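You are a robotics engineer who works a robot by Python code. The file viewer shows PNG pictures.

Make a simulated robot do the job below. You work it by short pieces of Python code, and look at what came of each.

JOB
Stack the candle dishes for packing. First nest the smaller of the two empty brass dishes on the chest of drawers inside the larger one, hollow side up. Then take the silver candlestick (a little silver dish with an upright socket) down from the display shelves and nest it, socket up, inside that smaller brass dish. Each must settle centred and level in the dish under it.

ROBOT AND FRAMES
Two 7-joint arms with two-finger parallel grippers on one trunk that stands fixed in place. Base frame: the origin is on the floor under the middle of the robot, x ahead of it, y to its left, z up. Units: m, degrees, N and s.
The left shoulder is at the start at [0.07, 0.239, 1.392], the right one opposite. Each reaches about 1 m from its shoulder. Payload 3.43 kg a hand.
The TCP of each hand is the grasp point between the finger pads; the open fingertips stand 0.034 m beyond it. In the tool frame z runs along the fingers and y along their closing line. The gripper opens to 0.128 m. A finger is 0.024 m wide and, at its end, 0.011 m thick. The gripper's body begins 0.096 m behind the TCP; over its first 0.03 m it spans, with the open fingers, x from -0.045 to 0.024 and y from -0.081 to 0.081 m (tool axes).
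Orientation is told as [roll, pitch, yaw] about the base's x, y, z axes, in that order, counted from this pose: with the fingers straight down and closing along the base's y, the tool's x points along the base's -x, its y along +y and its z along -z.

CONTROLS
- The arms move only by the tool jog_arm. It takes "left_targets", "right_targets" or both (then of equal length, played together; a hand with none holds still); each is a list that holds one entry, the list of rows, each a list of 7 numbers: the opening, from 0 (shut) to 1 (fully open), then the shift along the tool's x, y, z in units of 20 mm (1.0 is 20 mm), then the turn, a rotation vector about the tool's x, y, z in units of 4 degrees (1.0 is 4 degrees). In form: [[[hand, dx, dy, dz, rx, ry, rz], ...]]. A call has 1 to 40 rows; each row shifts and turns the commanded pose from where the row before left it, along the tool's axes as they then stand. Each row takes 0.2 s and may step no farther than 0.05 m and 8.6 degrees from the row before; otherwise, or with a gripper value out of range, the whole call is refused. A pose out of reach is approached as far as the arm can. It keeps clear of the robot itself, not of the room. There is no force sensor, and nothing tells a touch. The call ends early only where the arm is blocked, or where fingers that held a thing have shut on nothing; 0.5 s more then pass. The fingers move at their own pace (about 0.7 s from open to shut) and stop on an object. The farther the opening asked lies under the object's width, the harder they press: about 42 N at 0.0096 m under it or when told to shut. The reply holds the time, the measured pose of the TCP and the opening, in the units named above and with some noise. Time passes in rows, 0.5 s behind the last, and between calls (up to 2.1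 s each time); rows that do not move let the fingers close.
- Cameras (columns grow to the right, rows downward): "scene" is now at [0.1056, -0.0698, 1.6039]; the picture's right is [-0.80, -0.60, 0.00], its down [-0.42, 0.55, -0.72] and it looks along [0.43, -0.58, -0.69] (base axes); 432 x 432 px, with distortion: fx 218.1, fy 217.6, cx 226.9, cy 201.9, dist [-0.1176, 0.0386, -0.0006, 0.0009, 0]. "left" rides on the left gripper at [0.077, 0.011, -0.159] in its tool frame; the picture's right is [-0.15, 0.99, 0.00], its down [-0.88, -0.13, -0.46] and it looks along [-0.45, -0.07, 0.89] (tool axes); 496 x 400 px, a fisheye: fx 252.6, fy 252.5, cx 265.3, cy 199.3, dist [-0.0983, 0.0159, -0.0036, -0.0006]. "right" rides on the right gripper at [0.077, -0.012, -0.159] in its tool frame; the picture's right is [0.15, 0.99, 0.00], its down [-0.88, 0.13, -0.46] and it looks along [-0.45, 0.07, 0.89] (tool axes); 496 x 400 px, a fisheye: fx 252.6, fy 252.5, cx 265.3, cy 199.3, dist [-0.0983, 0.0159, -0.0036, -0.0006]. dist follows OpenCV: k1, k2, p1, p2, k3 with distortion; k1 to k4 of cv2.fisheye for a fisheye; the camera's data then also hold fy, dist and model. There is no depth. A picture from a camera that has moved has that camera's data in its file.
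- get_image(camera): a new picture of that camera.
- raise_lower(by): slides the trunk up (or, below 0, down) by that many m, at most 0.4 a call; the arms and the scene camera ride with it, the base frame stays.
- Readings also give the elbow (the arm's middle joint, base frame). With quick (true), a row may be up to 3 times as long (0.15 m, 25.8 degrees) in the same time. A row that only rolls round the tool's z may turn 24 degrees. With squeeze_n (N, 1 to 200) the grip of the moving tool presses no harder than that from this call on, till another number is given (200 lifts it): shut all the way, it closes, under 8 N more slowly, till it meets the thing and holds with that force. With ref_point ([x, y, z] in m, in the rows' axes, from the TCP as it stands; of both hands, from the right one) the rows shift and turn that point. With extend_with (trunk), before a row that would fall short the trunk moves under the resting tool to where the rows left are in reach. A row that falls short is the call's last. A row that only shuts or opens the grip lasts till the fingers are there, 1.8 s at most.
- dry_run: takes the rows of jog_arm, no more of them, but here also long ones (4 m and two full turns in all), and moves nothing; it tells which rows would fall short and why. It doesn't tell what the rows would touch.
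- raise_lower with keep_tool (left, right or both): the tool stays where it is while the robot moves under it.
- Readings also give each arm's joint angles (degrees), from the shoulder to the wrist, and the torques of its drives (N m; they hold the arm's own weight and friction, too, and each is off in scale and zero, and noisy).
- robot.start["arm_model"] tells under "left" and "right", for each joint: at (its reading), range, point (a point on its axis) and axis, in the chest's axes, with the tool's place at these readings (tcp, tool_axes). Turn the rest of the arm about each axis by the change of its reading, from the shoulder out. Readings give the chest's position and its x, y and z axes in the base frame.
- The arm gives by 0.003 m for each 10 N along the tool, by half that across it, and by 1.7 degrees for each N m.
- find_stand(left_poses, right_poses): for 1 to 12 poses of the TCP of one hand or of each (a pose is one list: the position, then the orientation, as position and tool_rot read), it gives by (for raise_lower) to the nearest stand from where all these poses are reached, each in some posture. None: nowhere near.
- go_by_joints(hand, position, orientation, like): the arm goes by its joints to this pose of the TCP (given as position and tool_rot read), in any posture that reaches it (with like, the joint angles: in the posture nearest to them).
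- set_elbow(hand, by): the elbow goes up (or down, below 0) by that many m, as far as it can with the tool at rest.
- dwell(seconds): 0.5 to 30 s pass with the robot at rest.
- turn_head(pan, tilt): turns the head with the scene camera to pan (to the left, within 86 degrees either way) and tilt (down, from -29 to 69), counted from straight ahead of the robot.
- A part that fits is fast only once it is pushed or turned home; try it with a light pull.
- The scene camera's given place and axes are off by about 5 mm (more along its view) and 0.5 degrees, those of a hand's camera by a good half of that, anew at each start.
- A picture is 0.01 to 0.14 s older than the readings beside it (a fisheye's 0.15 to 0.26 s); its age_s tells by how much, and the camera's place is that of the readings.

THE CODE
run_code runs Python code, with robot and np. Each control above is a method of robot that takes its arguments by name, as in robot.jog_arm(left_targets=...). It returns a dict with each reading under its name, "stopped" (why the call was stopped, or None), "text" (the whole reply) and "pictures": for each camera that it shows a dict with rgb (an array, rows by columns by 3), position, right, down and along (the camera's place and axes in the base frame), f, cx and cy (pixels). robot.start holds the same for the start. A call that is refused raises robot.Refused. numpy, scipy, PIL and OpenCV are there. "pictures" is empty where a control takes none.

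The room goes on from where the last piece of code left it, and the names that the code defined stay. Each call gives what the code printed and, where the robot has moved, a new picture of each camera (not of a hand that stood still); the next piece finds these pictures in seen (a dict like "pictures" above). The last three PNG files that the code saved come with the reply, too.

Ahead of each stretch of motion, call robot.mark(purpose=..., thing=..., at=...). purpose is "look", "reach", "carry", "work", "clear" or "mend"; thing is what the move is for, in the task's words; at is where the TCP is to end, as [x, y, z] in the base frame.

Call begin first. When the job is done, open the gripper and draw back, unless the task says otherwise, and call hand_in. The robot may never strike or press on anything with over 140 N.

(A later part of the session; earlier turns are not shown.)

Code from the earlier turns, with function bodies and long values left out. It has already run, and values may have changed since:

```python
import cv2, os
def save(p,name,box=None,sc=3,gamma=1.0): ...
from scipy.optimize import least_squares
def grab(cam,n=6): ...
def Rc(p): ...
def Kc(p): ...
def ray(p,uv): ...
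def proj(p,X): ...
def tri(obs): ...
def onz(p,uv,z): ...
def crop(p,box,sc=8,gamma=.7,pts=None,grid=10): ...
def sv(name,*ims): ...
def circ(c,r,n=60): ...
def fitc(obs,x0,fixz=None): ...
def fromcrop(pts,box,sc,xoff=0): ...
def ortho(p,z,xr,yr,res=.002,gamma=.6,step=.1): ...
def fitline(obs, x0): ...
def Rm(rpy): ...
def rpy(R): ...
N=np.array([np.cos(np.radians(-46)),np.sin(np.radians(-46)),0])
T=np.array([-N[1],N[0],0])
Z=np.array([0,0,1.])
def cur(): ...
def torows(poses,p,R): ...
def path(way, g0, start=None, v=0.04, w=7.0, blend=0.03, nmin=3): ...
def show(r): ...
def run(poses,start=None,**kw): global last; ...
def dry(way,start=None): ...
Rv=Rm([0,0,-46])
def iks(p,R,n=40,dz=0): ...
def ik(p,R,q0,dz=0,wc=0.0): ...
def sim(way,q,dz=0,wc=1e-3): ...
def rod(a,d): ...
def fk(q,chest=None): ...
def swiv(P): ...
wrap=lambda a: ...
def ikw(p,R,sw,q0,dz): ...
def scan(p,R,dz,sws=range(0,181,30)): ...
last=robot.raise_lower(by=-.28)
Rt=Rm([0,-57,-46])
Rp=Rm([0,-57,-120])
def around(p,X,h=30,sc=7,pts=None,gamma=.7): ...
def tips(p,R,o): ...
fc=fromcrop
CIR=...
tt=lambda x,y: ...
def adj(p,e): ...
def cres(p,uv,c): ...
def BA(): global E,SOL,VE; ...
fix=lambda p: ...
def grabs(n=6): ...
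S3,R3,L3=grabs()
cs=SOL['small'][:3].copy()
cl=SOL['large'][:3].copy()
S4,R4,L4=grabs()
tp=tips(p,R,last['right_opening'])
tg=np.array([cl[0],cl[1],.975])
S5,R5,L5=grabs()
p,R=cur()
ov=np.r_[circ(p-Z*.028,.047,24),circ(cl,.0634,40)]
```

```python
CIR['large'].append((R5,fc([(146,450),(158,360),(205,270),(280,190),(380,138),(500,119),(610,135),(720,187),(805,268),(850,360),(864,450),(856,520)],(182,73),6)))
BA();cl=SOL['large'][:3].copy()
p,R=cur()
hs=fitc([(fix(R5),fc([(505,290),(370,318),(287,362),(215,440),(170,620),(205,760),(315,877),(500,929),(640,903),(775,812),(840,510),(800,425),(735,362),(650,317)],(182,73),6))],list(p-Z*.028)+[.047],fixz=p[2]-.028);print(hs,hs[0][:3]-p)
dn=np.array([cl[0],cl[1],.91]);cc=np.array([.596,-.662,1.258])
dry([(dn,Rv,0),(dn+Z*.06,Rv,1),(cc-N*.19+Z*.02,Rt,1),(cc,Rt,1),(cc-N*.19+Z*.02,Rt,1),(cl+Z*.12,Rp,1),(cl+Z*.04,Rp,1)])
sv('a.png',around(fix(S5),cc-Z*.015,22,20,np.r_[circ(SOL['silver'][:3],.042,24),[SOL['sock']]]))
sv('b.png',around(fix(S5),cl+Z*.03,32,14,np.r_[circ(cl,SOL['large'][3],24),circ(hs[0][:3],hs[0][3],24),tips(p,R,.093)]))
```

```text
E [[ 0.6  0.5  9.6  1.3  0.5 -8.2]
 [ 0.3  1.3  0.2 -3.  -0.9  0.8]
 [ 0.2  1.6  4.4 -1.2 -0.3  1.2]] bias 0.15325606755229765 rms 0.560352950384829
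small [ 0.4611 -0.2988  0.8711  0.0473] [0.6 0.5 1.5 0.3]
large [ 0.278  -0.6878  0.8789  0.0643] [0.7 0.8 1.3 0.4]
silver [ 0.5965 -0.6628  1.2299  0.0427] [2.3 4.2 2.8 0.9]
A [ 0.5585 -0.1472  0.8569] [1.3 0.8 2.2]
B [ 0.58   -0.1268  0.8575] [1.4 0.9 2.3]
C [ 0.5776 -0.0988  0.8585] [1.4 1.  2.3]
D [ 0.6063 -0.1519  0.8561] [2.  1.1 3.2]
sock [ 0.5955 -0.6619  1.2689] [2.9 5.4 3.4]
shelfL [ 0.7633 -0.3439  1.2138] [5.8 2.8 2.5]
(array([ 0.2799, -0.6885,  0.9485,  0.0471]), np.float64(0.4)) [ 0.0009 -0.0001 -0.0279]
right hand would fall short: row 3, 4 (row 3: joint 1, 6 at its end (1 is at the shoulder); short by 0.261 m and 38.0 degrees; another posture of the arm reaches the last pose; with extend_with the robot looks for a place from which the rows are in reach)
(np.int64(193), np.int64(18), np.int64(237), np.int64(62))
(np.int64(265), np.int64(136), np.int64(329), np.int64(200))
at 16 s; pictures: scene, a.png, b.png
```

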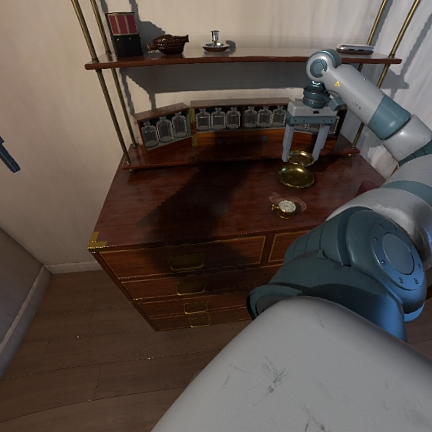

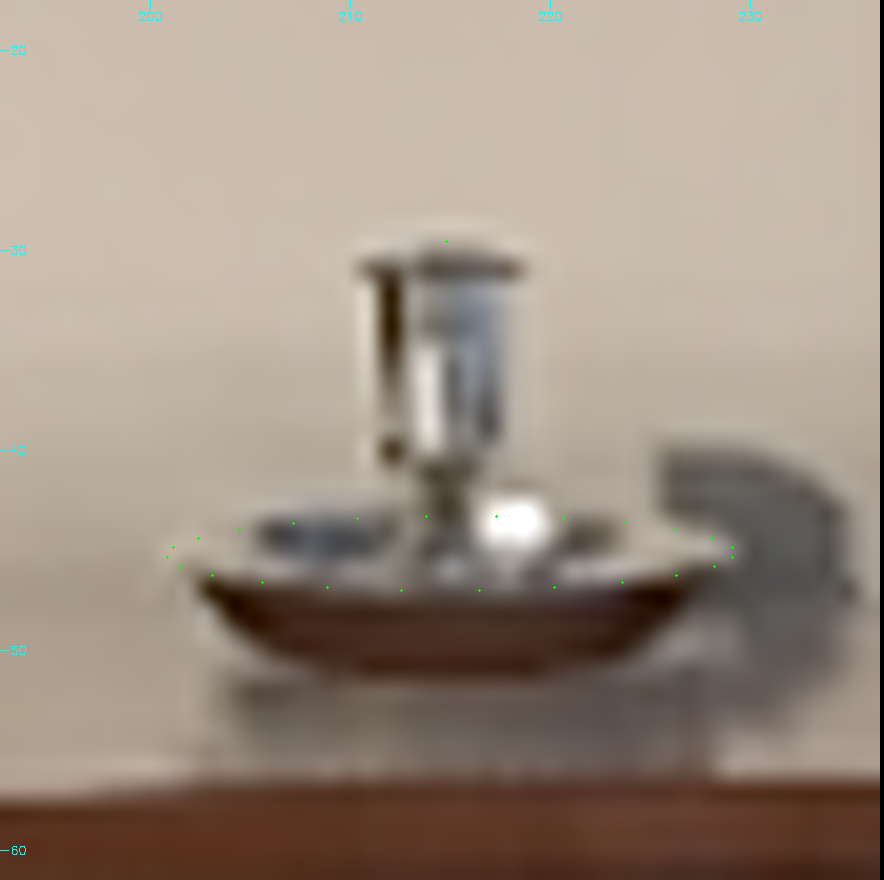

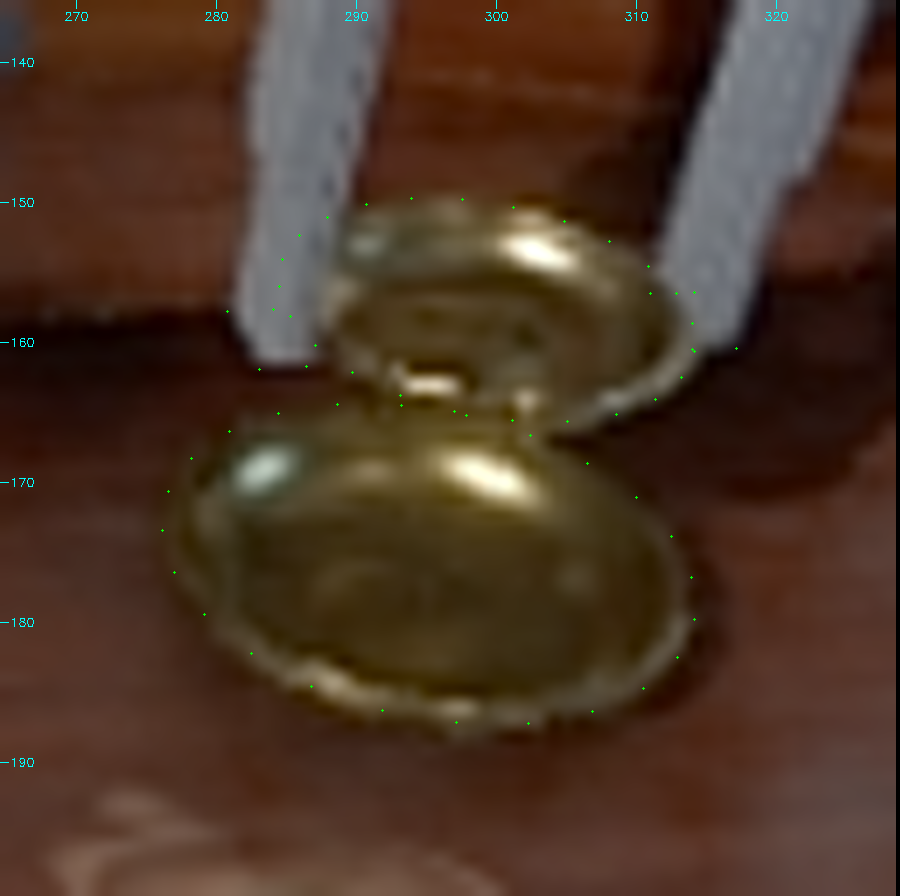

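```python
off=hs[0][:3]-p;off[2]=0
dn=np.array([cl[0],cl[1],.9135])-off;print(dn)
robot.mark(purpose='carry',thing='smaller brass dish',at=list(dn))
run(path([(dn,Rv,0)],0,v=.014))
S6,R6,L6=grabs()
p,R=cur();ov=np.r_[circ(p-Z*.028+off,.047,24),circ(cl,.0643,40)]
sv('a.png',around(fix(R6),cl,85,6,ov))
sv('b.png',around(fix(S6),cl,32,14,np.r_[ov,tips(p,R,.0911)]))
```

```text
[ 0.27710501 -0.6876558   0.9135    ]
stopped: None {'clock': 18.0, 'right_position': [0.2769, -0.6869, 0.9134], 'right_tool_rot': [0.0, -0.3, -46.1], 'right_opening': 0.0911, 'right_joint angles': [-54.9, 67.0, 76.2, 111.5, -96.2, 112.0, -135.1], 'right_joint torques': [0.28, 16.33, 9.52, 1.91, 0.25, -0.14, 0.09], 'right_elbow': [-0.0393, -0.647, 1.0249], "right joints allow a turn about the tool's z of": [300.0, -30.0], 'chest position': [0.002, -0.0021, 1.112]}
err [-0.2  0.8 -0.1]
(np.int64(180), np.int64(91), np.int64(350), np.int64(261))
(np.int64(263), np.int64(143), np.int64(327), np.int64(207))
at 18 s; pictures: scene, right, a.png, b.png
```

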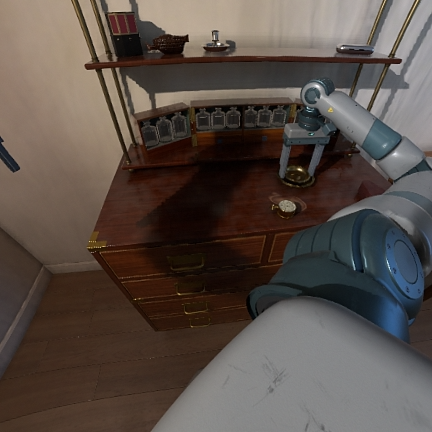

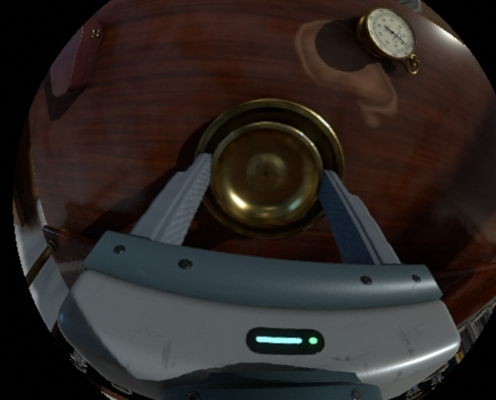

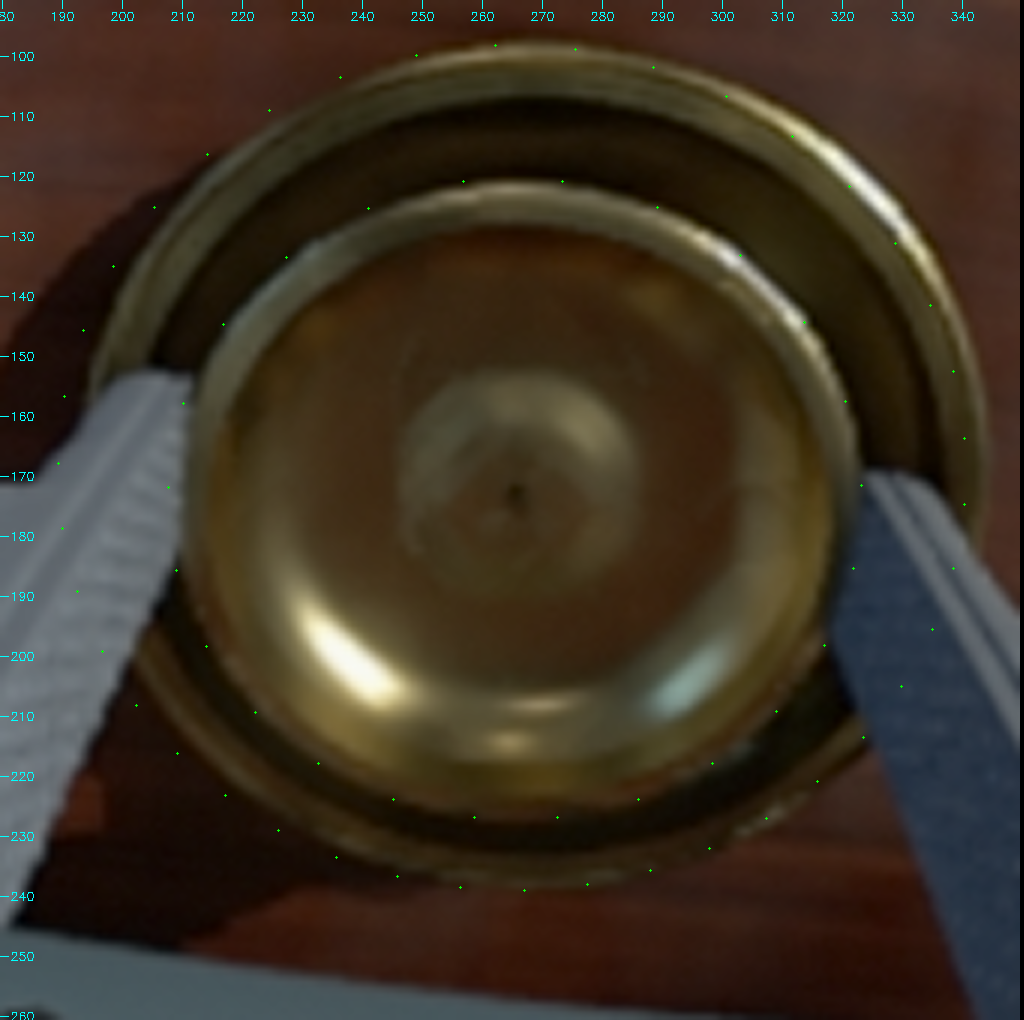

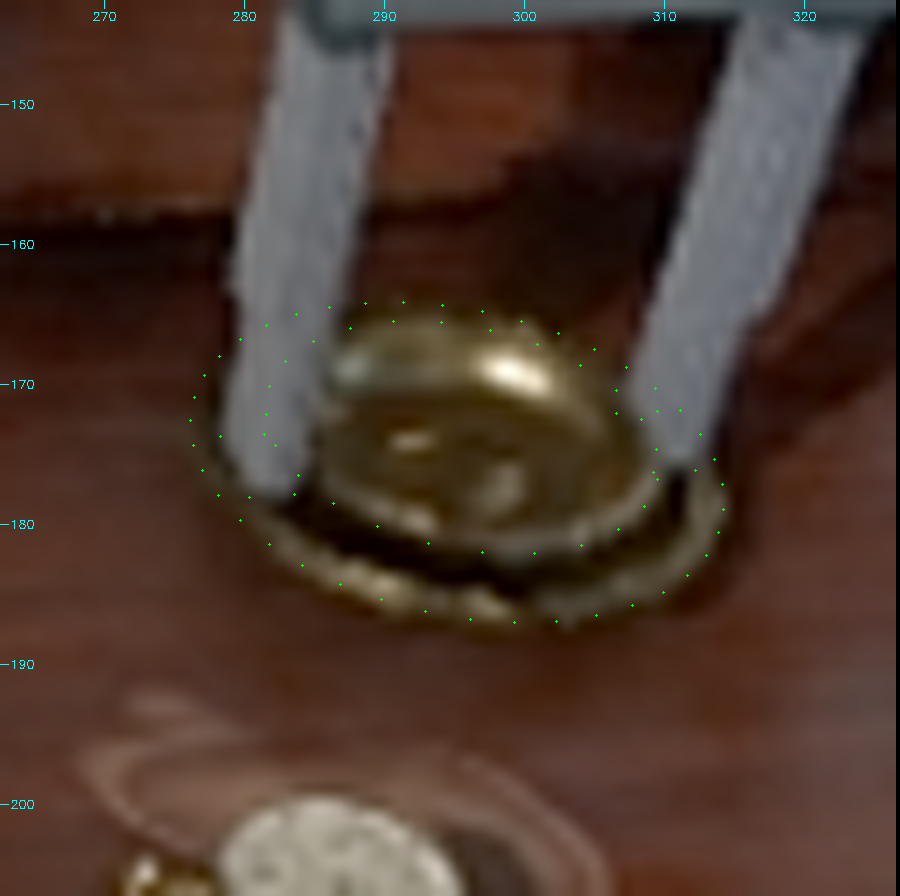

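```python
lp=fc([(88,395),(115,300),(170,210),(260,125),(400,62),(540,39),(660,57),(780,110),(880,185),(950,280),(988,420),(983,530),(850,750),(770,820),(660,868),(540,889),(400,868),(270,810),(140,680)],(180,91),6)
sp=fc([(520,179),(380,207),(298,255),(228,328),(184,490),(215,640),(325,765),(510,821),(650,795),(785,705),(861,470),(812,315),(748,253),(660,207)],(180,91),6)
a=fitc([(fix(R6),lp)],list(cl)+[.064],fixz=cl[2]);b=fitc([(fix(R6),sp)],list(cl)+[.047],fixz=p[2]-.028);print(a,b,a[0]-b[0],(a[0]-b[0])[:3]@T,(a[0]-b[0])[:3]@N)
for z in(.875,.877,.881):
    a2=fitc([(fix(R6),lp)],list(cl)+[.064],fixz=z);print(z,a2,(a2[0]-b[0])[:3]@T,(a2[0]-b[0])[:3]@N, fitc([(fix(R5),CIR['large'][-1][1])],list(cl)+[.064],fixz=z))
```

```text
(array([ 0.2793, -0.6846,  0.8789,  0.0642]), np.float64(0.59)) (array([ 0.2785, -0.686 ,  0.8791,  0.0468]), np.float64(0.54)) [ 0.0008  0.0014 -0.0002  0.0174] 0.0015479935589135408 -0.00045134902410698516
0.875 (array([ 0.2806, -0.6855,  0.8789,  0.0655]), np.float64(0.59)) 0.001857942765940698 0.0010991126777945219 (array([ 0.2792, -0.6888,  0.8789,  0.0659]), np.float64(0.26))
0.877 (array([ 0.28  , -0.685 ,  0.8794,  0.0648]), np.float64(0.59)) 0.0017736680709669753 0.0003226477553498451 (array([ 0.2788, -0.6885,  6.6382,  0.0654]), np.float64(0.26))
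0.881 (array([ 0.2786, -0.6841,  0.8878,  0.0635]), np.float64(0.59)) 0.0013917848839059609 -0.0012972797835975542 (array([ 0.2778, -0.6878,  0.8789,  0.0644]), np.float64(0.26))
at 18 s; pictures: none, as the robot has not moved
```

```python
p,R=cur();q=p+T*.0016-Z*.0015
robot.mark(purpose='carry',thing='smaller brass dish',at=list(q))
run([(q,R,0),(q,R,0)])
robot.mark(purpose='clear',thing='smaller brass dish',at=list(q+Z*.05))
run([(q,R,.775),(q,R,.775)]+path([(q+Z*.05,R,.775)],.775,start=(q,R),v=.02),start=(q,R))
S7,R7,L7=grabs()
p,R=cur();ov=np.r_[circ(cl,.0643,40)]
sv('a.png',around(fix(R7),cl,80,6,ov))
sv('b.png',around(fix(S7),cl,32,14))
```

```text
stopped: None {'clock': 18.4, 'right_position': [0.2768, -0.6881, 0.9113], 'right_tool_rot': [-0.4, -0.5, -46.1], 'right_opening': 0.0911, 'right_joint angles': [-54.9, 67.0, 76.1, 111.7, -96.4, 112.0, -134.9], 'right_joint torques': [-0.72, 15.45, 8.37, 2.14, 0.98, -0.43, 0.19], 'right_elbow': [-0.0393, -0.647, 1.0249], "right joints allow a turn about the tool's z of": [300.0, -30.0], 'chest position': [0.0018, -0.0022, 1.112]}
err [-1.3 -2.3 -0.6]
stopped: None {'clock': 20.5, 'right_position': [0.2767, -0.687, 0.9588], 'right_tool_rot': [0.2, -0.4, -46.2], 'right_opening': 0.0993, 'right_joint angles': [-60.0, 69.8, 85.7, 110.6, -91.7, 115.5, -133.6], 'right_joint torques': [0.63, 14.97, 10.56, 0.54, 0.11, -0.06, 0.13], 'right_elbow': [-0.0322, -0.6517, 1.0525], "right joints allow a turn about the tool's z of": [300.0, -30.0], 'chest position': [0.0022, -0.0027, 1.1113]}
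err [-1.4 -1.2 -3.1]
(np.int64(185), np.int64(77), np.int64(345), np.int64(237))
(np.int64(263), np.int64(143), np.int64(327), np.int64(207))
at 20 s; pictures: scene, right, a.png, b.png
```

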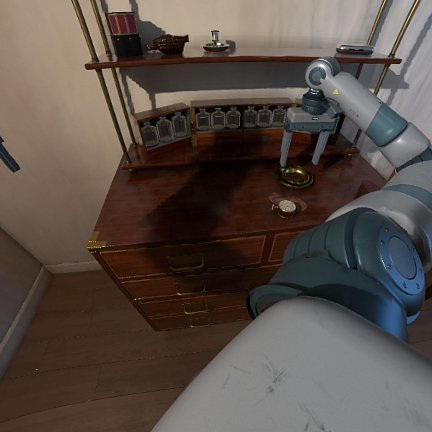

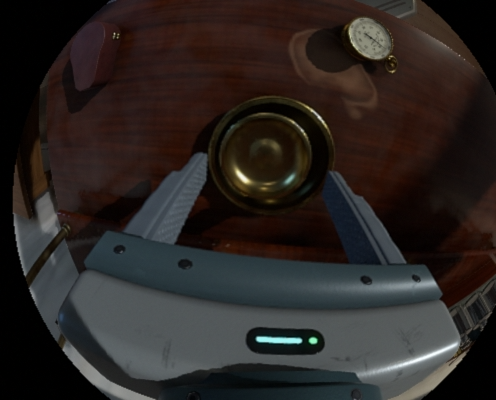

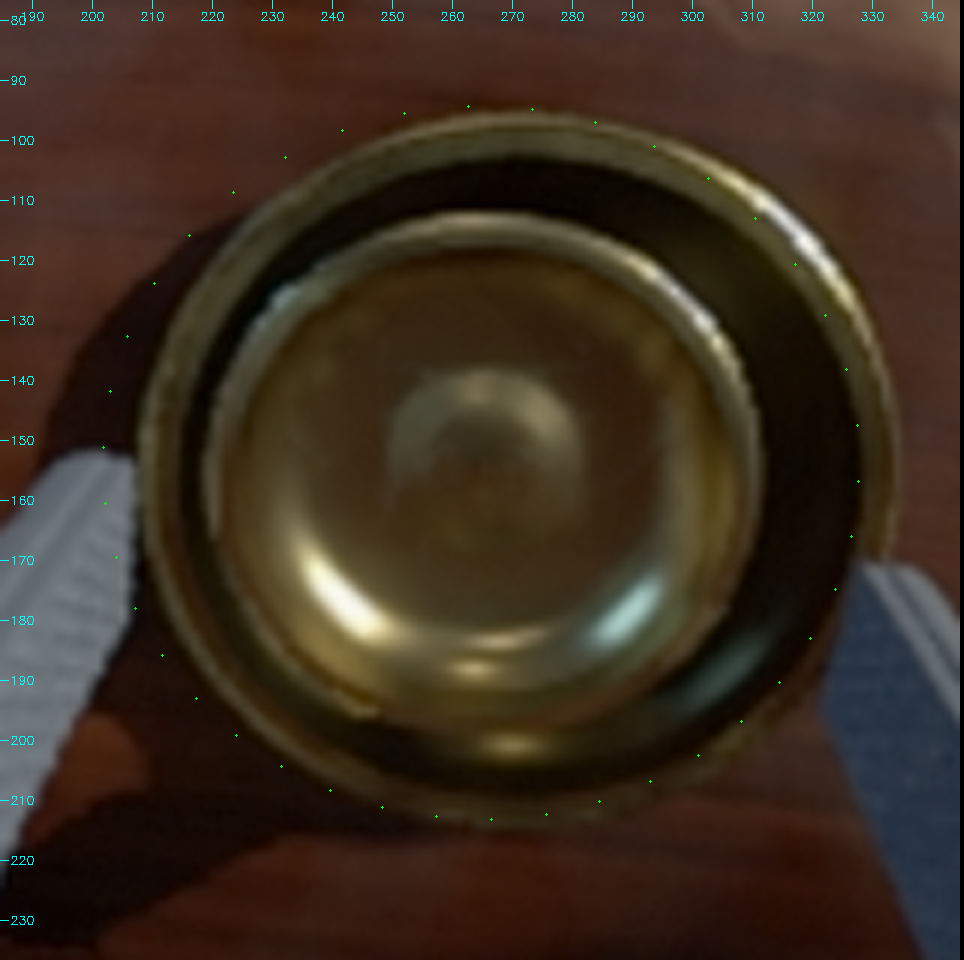

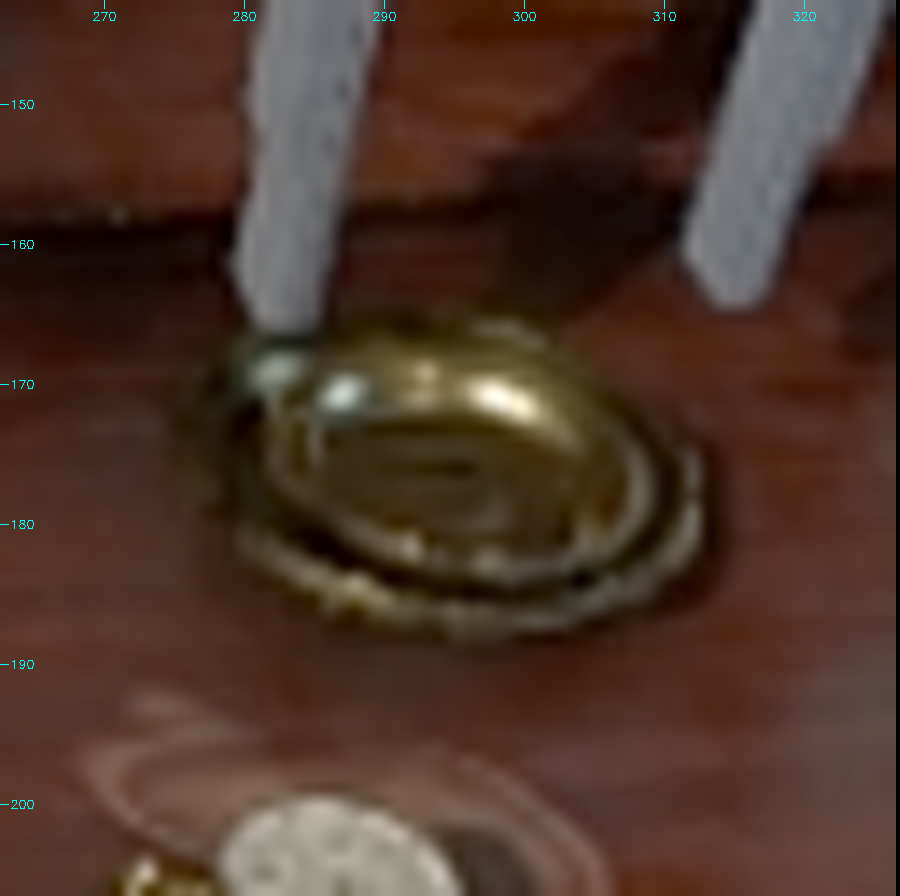

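```python
def fitr(obs,x0,r,tilt=False):
    def pts(x,n=720):
        C=circ([0,0,0],r,n)
        if tilt:C=C@cv2.Rodrigues(np.array([x[3],x[4],0.]))[0].T
        return C+x[:3]
    def res(x):
        o=[]
        for p,uv in obs:
            uv=np.array(uv);C=proj(p,pts(x));i=np.argmin(((C[None]-uv[:,None])**2).sum(2),1)
            t=C[(i+1)%720]-C[i-1];t/=np.linalg.norm(t,axis=1)[:,None];d=uv-C[i];o+=list(t[:,0]*d[:,1]-t[:,1]*d[:,0])
        return o
    s=least_squares(res,list(x0)+([0,0] if tilt else []),x_scale=.001);return s.x.round(4),np.std(s.fun).round(2)
lp7=fc([(535,111),(400,130),(290,182),(200,270),(150,370),(137,450),(160,580),(230,700),(350,790),(520,830),(660,800),(780,718),(895,540),(901,450),(868,305),(800,212),(680,141)],(185,77),6)
sp7=fc([(490,210),(380,228),(285,282),(225,370),(203,470),(215,550),(265,650),(370,720),(490,738),(600,718),(720,620),(766,470),(735,345),(670,268),(580,222)],(185,77),6)
a=fitr([(fix(R7),lp7)],cl,.0645);b=fitr([(fix(R7),sp7)],cl,.0469);print(a,b,(a[0]-b[0])@T,(a[0]-b[0])@N)
print(fitr([(fix(R7),lp7)],cl,.0645,True),fitr([(fix(R7),sp7)],cl,.0469,True))
print(fitr([(fix(R6),lp)],cl,.0645),fitr([(fix(R6),sp)],cl,.0469),fitr([(fix(R3),CIR['small'][-1][1])],cs,.0469))
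ov=np.r_[circ(a[0],.0645,40),circ(b[0],.0469,30)]
sv('a.png',around(fix(R7),cl,80,6,ov,gamma=.5))
sv('b.png',around(fix(S7),cl,26,17,ov,gamma=.5))
```

```text
(array([ 0.2825, -0.6823,  0.8808]), np.float64(0.6)) (array([ 0.2777, -0.6866,  0.8828]), np.float64(0.38)) 0.006439862034599172 0.0002411990367469884
(array([ 0.2827, -0.682 ,  0.8819, -0.0059,  0.0387]), np.float64(0.53)) (array([ 0.2779, -0.6864,  0.8828, -0.0302,  0.0223]), np.float64(0.33))
(array([ 0.2796, -0.6848,  0.878 ]), np.float64(0.59)) (array([ 0.2786, -0.6861,  0.8849]), np.float64(0.54)) (array([ 0.4605, -0.2983,  0.8731]), np.float64(0.31))
(np.int64(185), np.int64(77), np.int64(345), np.int64(237))
(np.int64(269), np.int64(149), np.int64(321), np.int64(201))
at 20 s; pictures: a.png, b.png
```

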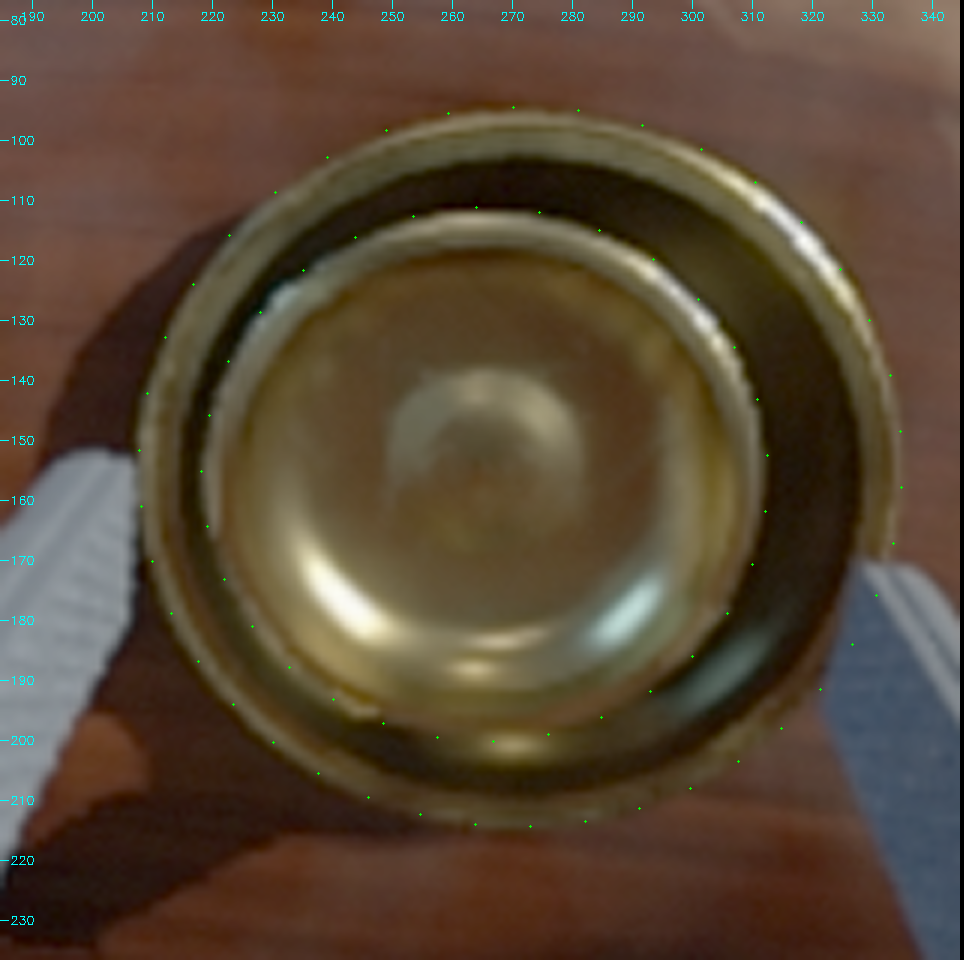

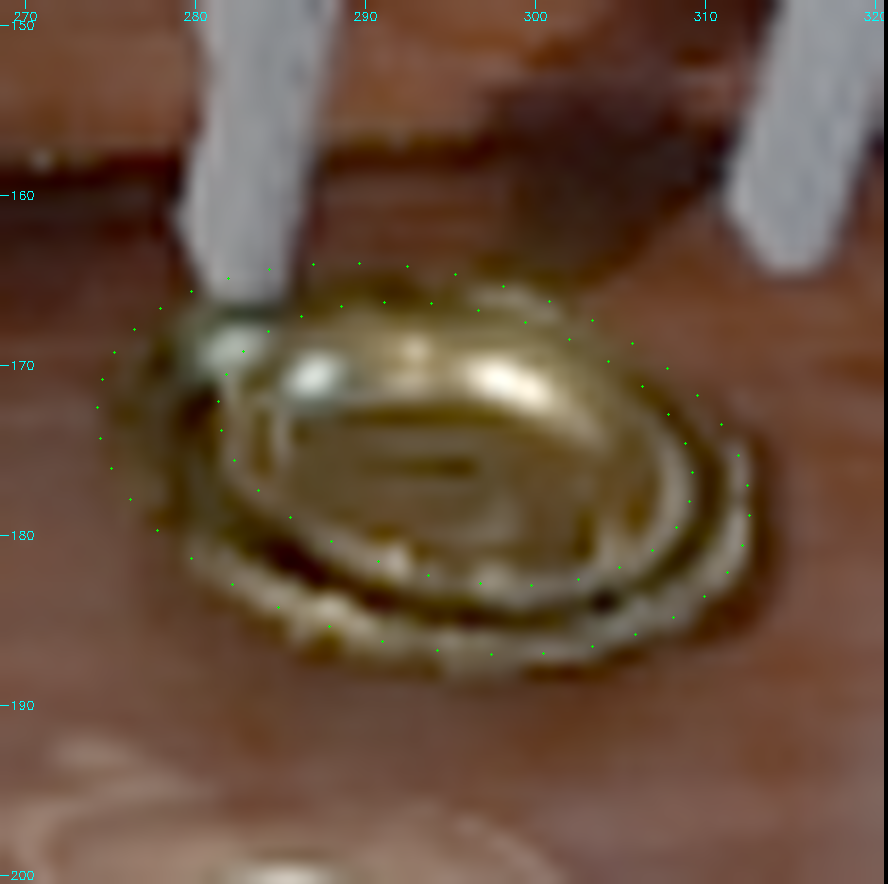

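```python
sc_=b[0].copy();cl=a[0].copy();cl[2]=.879
q=np.array([sc_[0],sc_[1],.9095])+N*.0008
robot.mark(purpose='mend',thing='smaller brass dish',at=list(q+T*.008))
P=path([(q+Z*.02,Rv,.32),(q,Rv,.32)],.775,v=.014)
P=[(a_,b_,.32) for a_,b_,c_ in P]+[(q+T*d,Rv,.32) for d in(.002,.004,.006,.007)]
run(P)
S8,R8,L8=grabs()
ov=np.r_[circ(a[0],.0645,40),circ(b[0],.0469,30)]
sv('a.png',around(fix(R8),cl,85,6,ov,gamma=.55))
sv('b.png',around(fix(S8),cl,26,17,ov,gamma=.5))
```

```text
stopped: None {'clock': 23.0, 'right_position': [0.2845, -0.6814, 0.91], 'right_tool_rot': [-0.5, 0.2, -45.8], 'right_opening': 0.0612, 'right_joint angles': [-57.1, 68.3, 76.3, 111.8, -95.2, 110.5, -133.8], 'right_joint torques': [1.36, 14.77, 10.88, 1.21, -0.04, 0.03, 0.08], 'right_elbow': [-0.0348, -0.6468, 1.0348], "right joints allow a turn about the tool's z of": [300.0, -30.0], 'chest position': [0.0029, -0.0034, 1.1109]}
err [1.2 0.9 0.5]
(np.int64(179), np.int64(89), np.int64(349), np.int64(259))
(np.int64(267), np.int64(149), np.int64(319), np.int64(201))
at 23 s; pictures: scene, right, a.png, b.png
```

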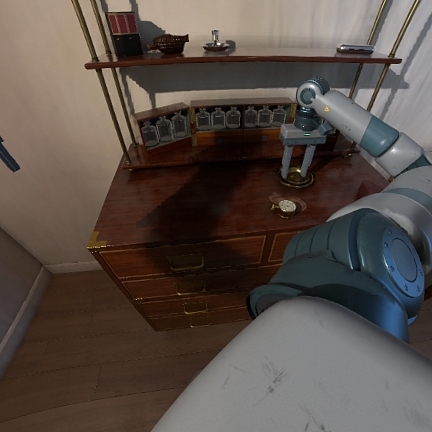

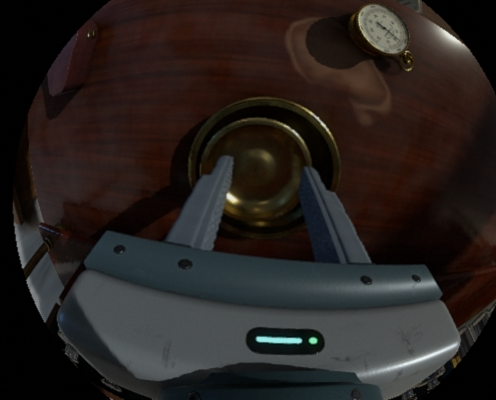

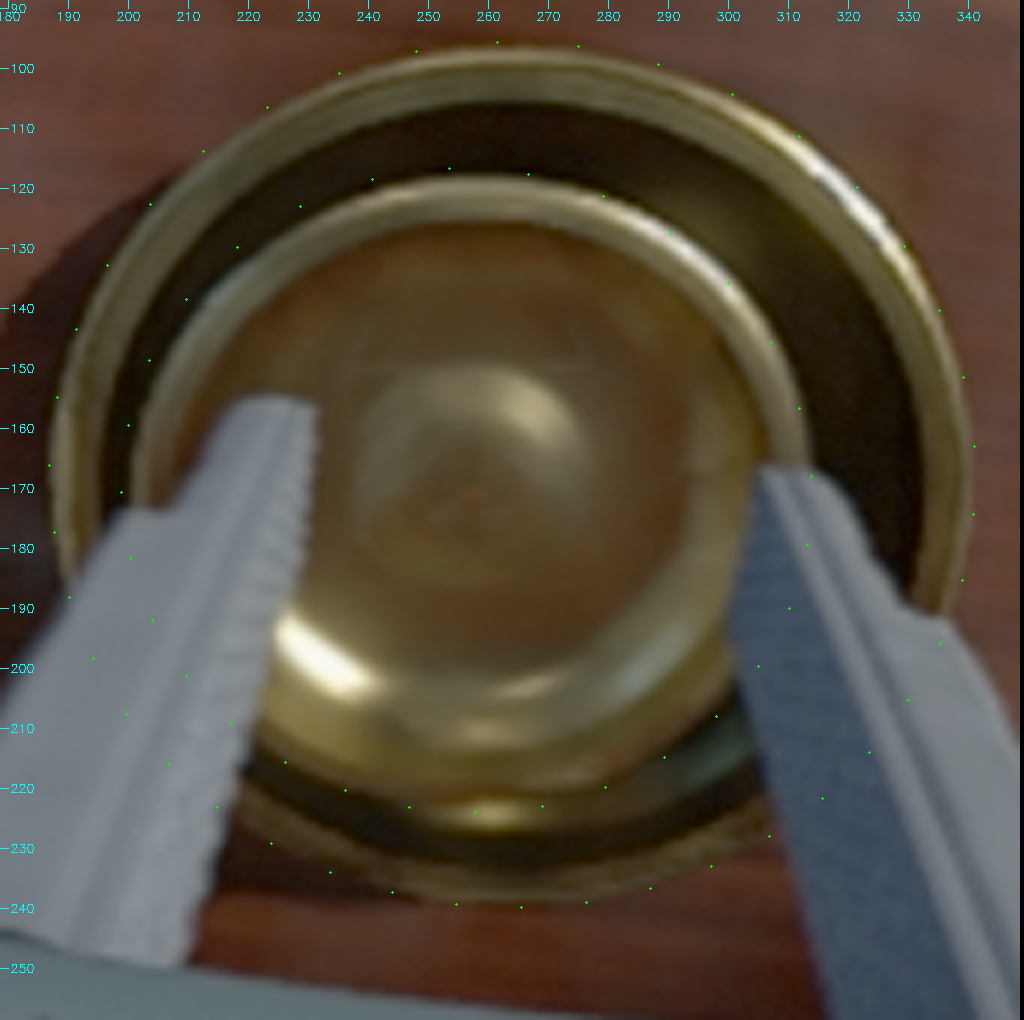

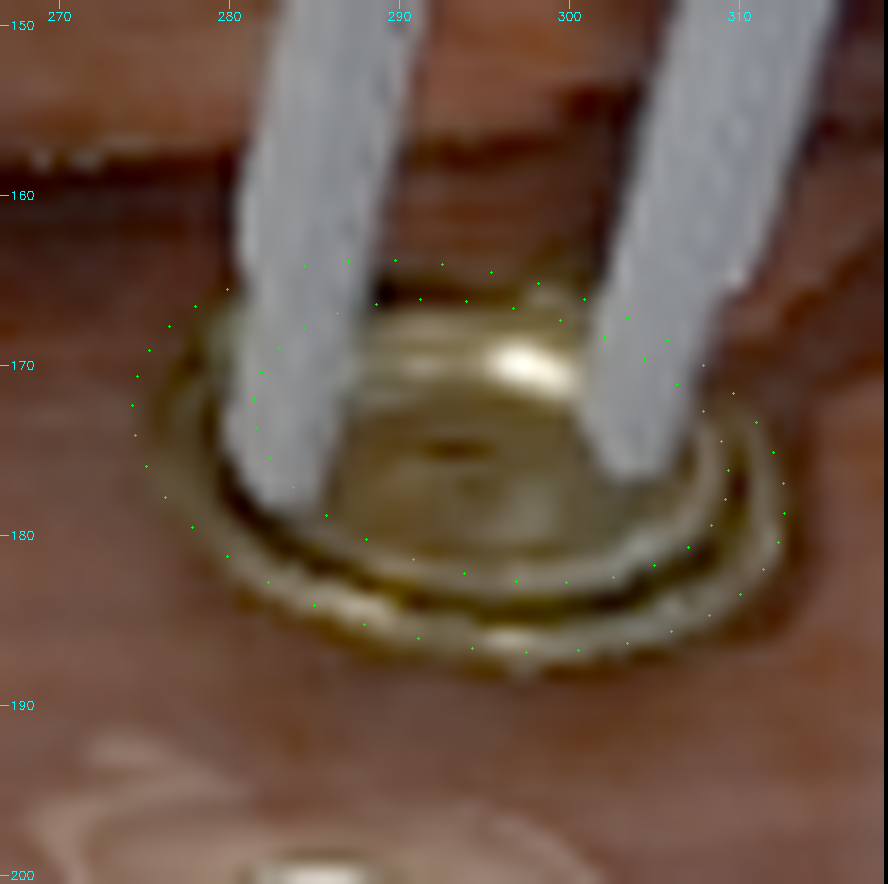

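```python
print(last['text'])
lp8=fc([(515,44),(400,58),(270,112),(160,200),(85,320),(51,450),(62,570),(260,830),(390,890),(520,905),(650,884),(760,838),(955,600),(973,470),(945,315),(870,195),(760,108),(640,58)],(179,89),6)
sp8=fc([(485,173),(375,190),(290,225),(205,295),(150,390),(131,480),(270,752),(350,790),(480,808),(610,785),(720,712),(812,450),(785,340),(720,260),(610,194)],(179,89),6)
print(fitr([(fix(R8),lp8)],cl,.0645),fitr([(fix(R8),sp8)],cl,.0469),fitr([(fix(R8),sp8)],cl,.0469,True))
S8b=grab('scene',16);S8b['cam']=0
sv('a.png',*[crop(p,(270,155,320,195),14,.55) for p in(S6,S7)])
sv('b.png',*[crop(p,(270,155,320,195),14,.55) for p in(S8b,S5)])
```

```text
clock: 23.0
left_position: [0.5217, -0.0128, 1.1749]
left_tool_rot: [0.1, 0.1, 0.1]
left_opening: 0.128
left_joint angles: [122.1, 13.4, -87.5, 88.9, -58.6, 99.7, -101.0]
left_joint torques: [21.95, 2.97, 8.58, -2.51, 0.02, 0.1, 0.04]
left_elbow: [0.4269, 0.306, 1.3398]
right_position: [0.2845, -0.6814, 0.91]
right_tool_rot: [-0.5, 0.2, -45.8]
right_opening: 0.0612
right_joint angles: [-57.1, 68.3, 76.3, 111.8, -95.2, 110.5, -133.8]
right_joint torques: [1.36, 14.77, 10.88, 1.21, -0.04, 0.03, 0.08]
right_elbow: [-0.0348, -0.6468, 1.0348]
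right joints allow a turn about the tool's z of: [300.0, -30.0]
trunk travel left (down, up): [-0.592, 0.348]
chest position: [0.0029, -0.0034, 1.1109]
chest axes: [[1.0, 0.0002, -0.0026], [-0.0002, 1.0, 0.0022], [0.0026, -0.0022, 1.0]]
head pan, tilt: [-53.1, 43.8]
(array([ 0.2829, -0.6821,  0.8798]), np.float64(0.38)) (array([ 0.279 , -0.6858,  0.8816]), np.float64(0.68)) (array([ 0.2792, -0.6853,  0.8825, -0.0506,  0.0654]), np.float64(0.35))
at 24 s; pictures: a.png, b.png
```

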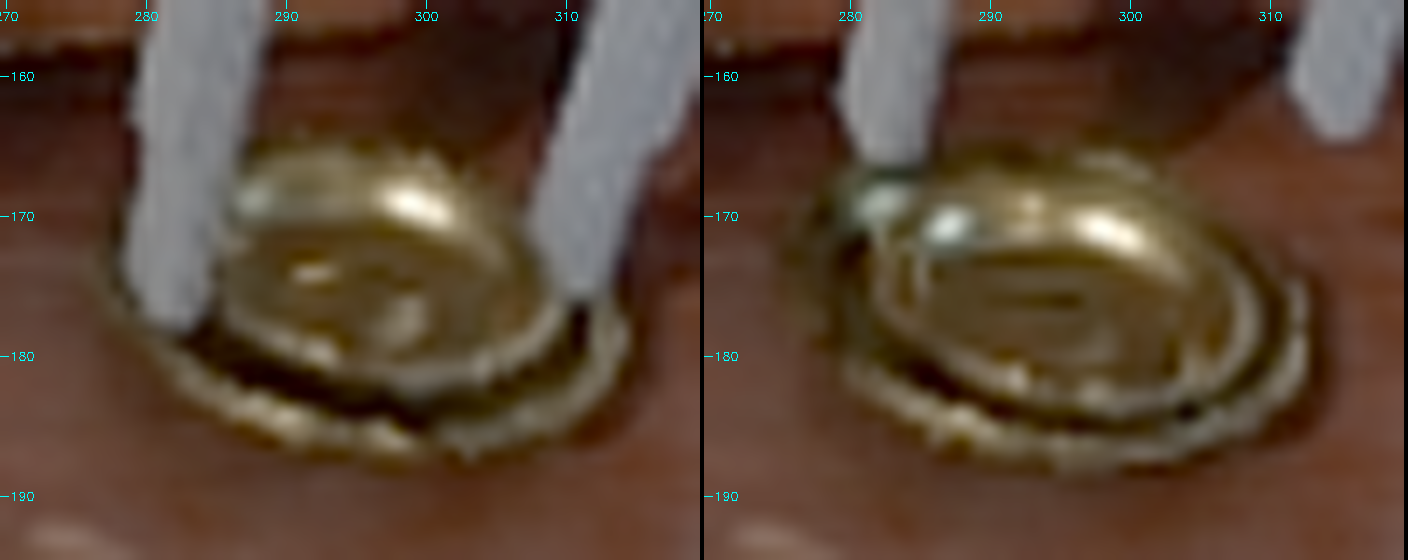

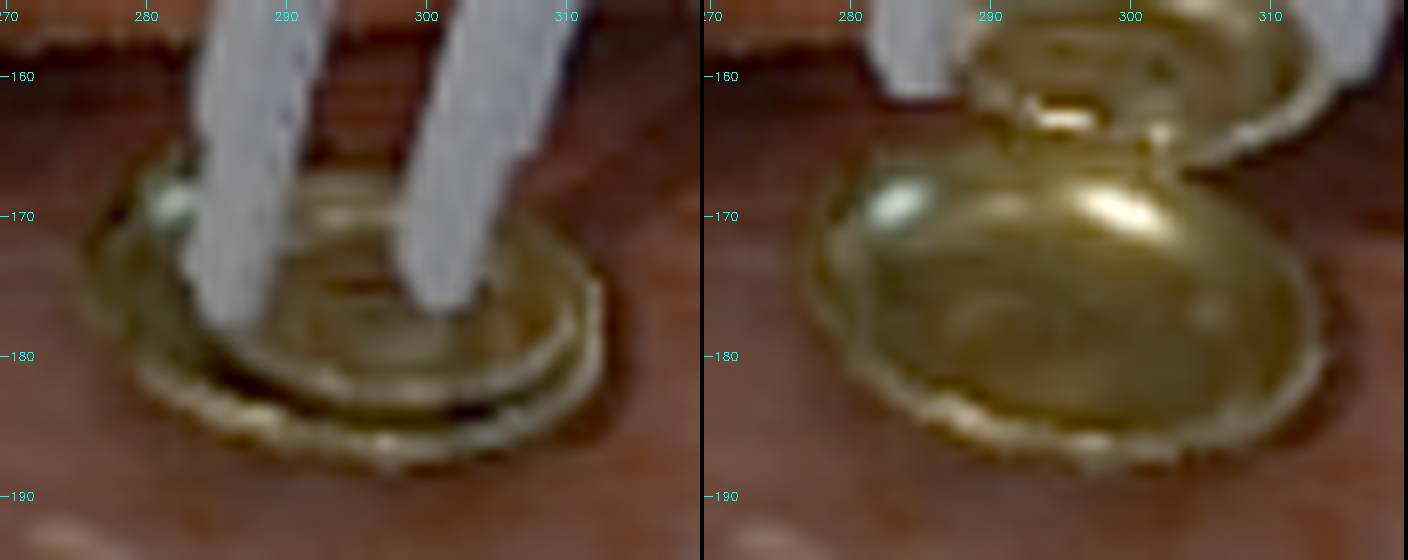

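```python
S9,R9,L9=grabs(10)
sv('a.png',around(fix(R9),cl,85,6,ov,gamma=.55))
sv('b.png',around(fix(S9),cl,26,17,ov,gamma=.5))
print(R9['position'],R8['position'])
```

```text
(np.int64(179), np.int64(89), np.int64(349), np.int64(259))
(np.int64(267), np.int64(149), np.int64(319), np.int64(201))
[ 0.2235 -0.6345  1.0704] [ 0.22381667 -0.6343      1.07041667]
at 24 s; pictures: a.png, b.png
```

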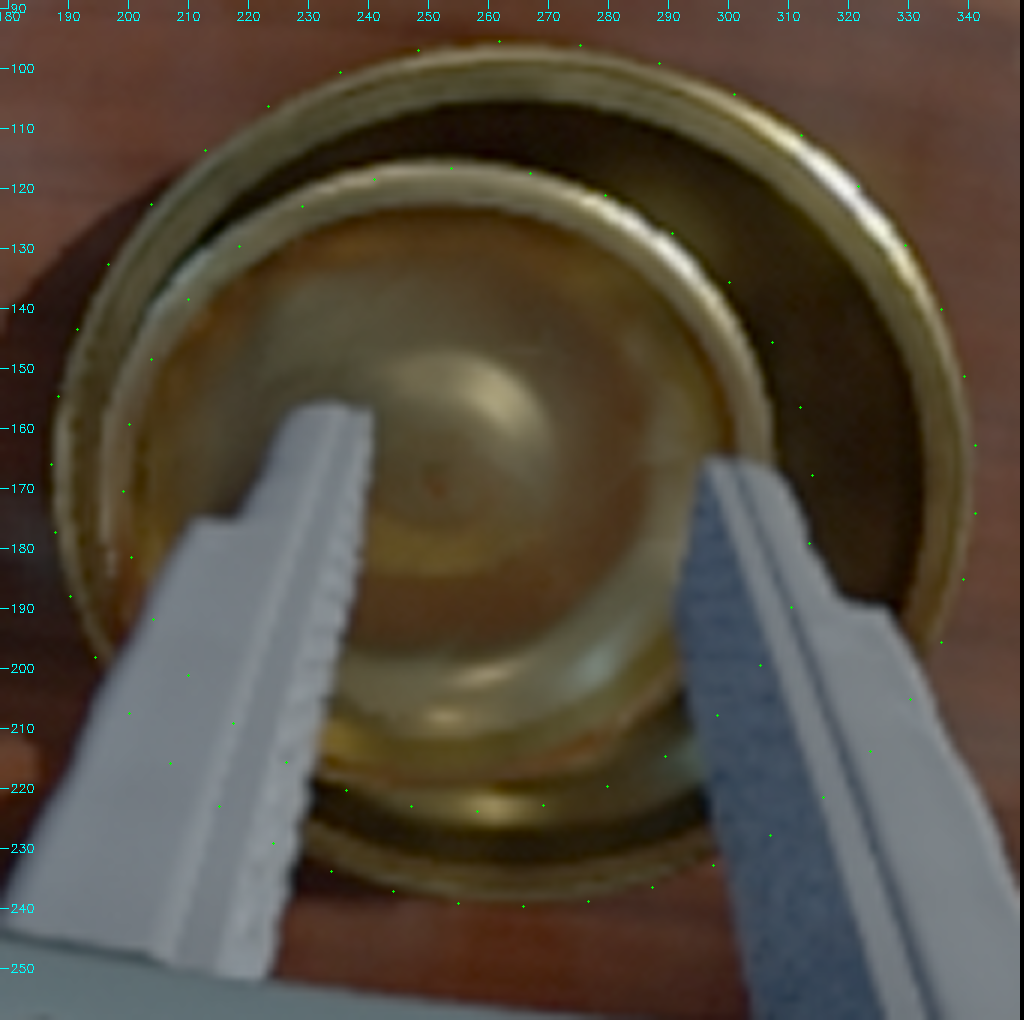

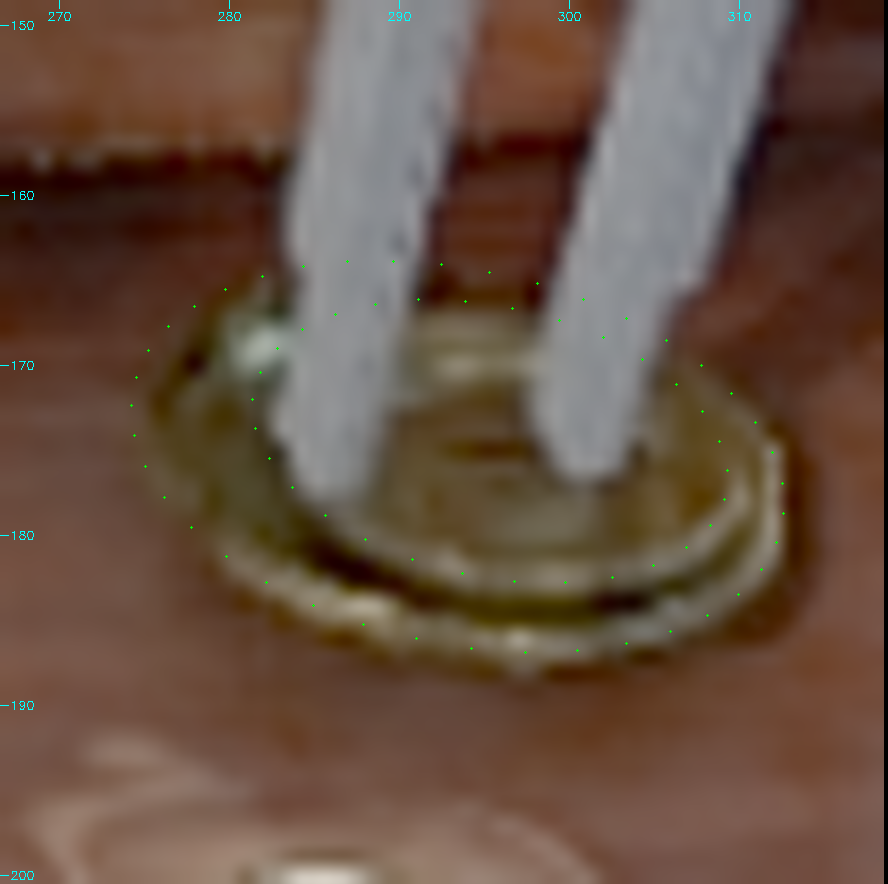

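```python
S10,R10,L10=grabs(6)
sv('a.png',around(fix(R10),cl,85,6,ov,gamma=.55))
sp9=fc([(440,156),(340,171),(260,205),(185,262),(125,360),(100,480),(110,580),(340,770),(450,792),(600,755),(660,712),(775,440),(750,335),(690,255),(600,192)],(179,89),6)
print(fitr([(fix(R9),lp8)],cl,.0645),fitr([(fix(R9),sp9)],cl,.0469),fitr([(fix(R9),sp9)],cl,.0469,True))
```

```text
(np.int64(179), np.int64(89), np.int64(349), np.int64(259))
(array([ 0.2828, -0.6823,  0.88  ]), np.float64(0.38)) (array([ 0.2742, -0.6891,  0.879 ]), np.float64(0.73)) (array([ 0.2746, -0.6886,  0.8799, -0.0417,  0.0602]), np.float64(0.51))
at 24 s; pictures: a.png
```

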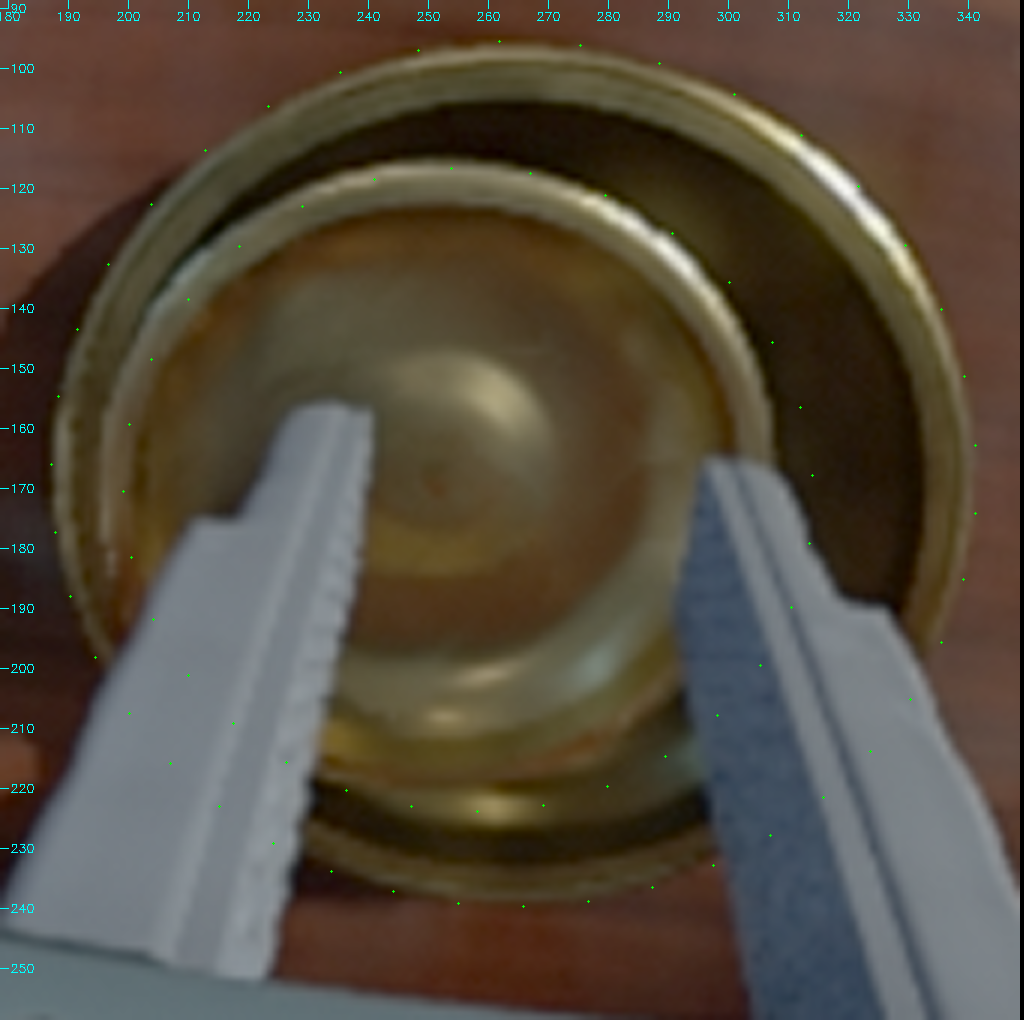

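```python
p,R=cur();d=T*.009+N*.001
robot.mark(purpose='mend',thing='smaller brass dish',at=list(p+d))
run([(p+d*u,R,.362) for u in(.15,.4,.65,.88,1,1)])
S11,R11,L11=grabs(6)
sv('a.png',around(fix(R11),cl,85,6,ov[:40],gamma=.55))
sv('b.png',around(fix(S11),cl,26,17,ov[:40],gamma=.5))
```

```text
stopped: None {'clock': 25.7, 'right_position': [0.291, -0.6766, 0.9114], 'right_tool_rot': [-0.4, 0.3, -45.9], 'right_opening': 0.0459, 'right_joint angles': [-56.8, 69.1, 75.6, 111.9, -94.7, 110.2, -132.6], 'right_joint torques': [2.55, 16.3, 10.46, 1.93, 0.14, -0.21, 0.13], 'right_elbow': [-0.0311, -0.6491, 1.042], "right joints allow a turn about the tool's z of": [300.0, -40.0], 'chest position': [0.0028, -0.0035, 1.111]}
err [-0.7 -0.7  1.4]
(np.int64(169), np.int64(85), np.int64(339), np.int64(255))
(np.int64(267), np.int64(149), np.int64(319), np.int64(201))
at 26 s; pictures: scene, right, a.png, b.png
```

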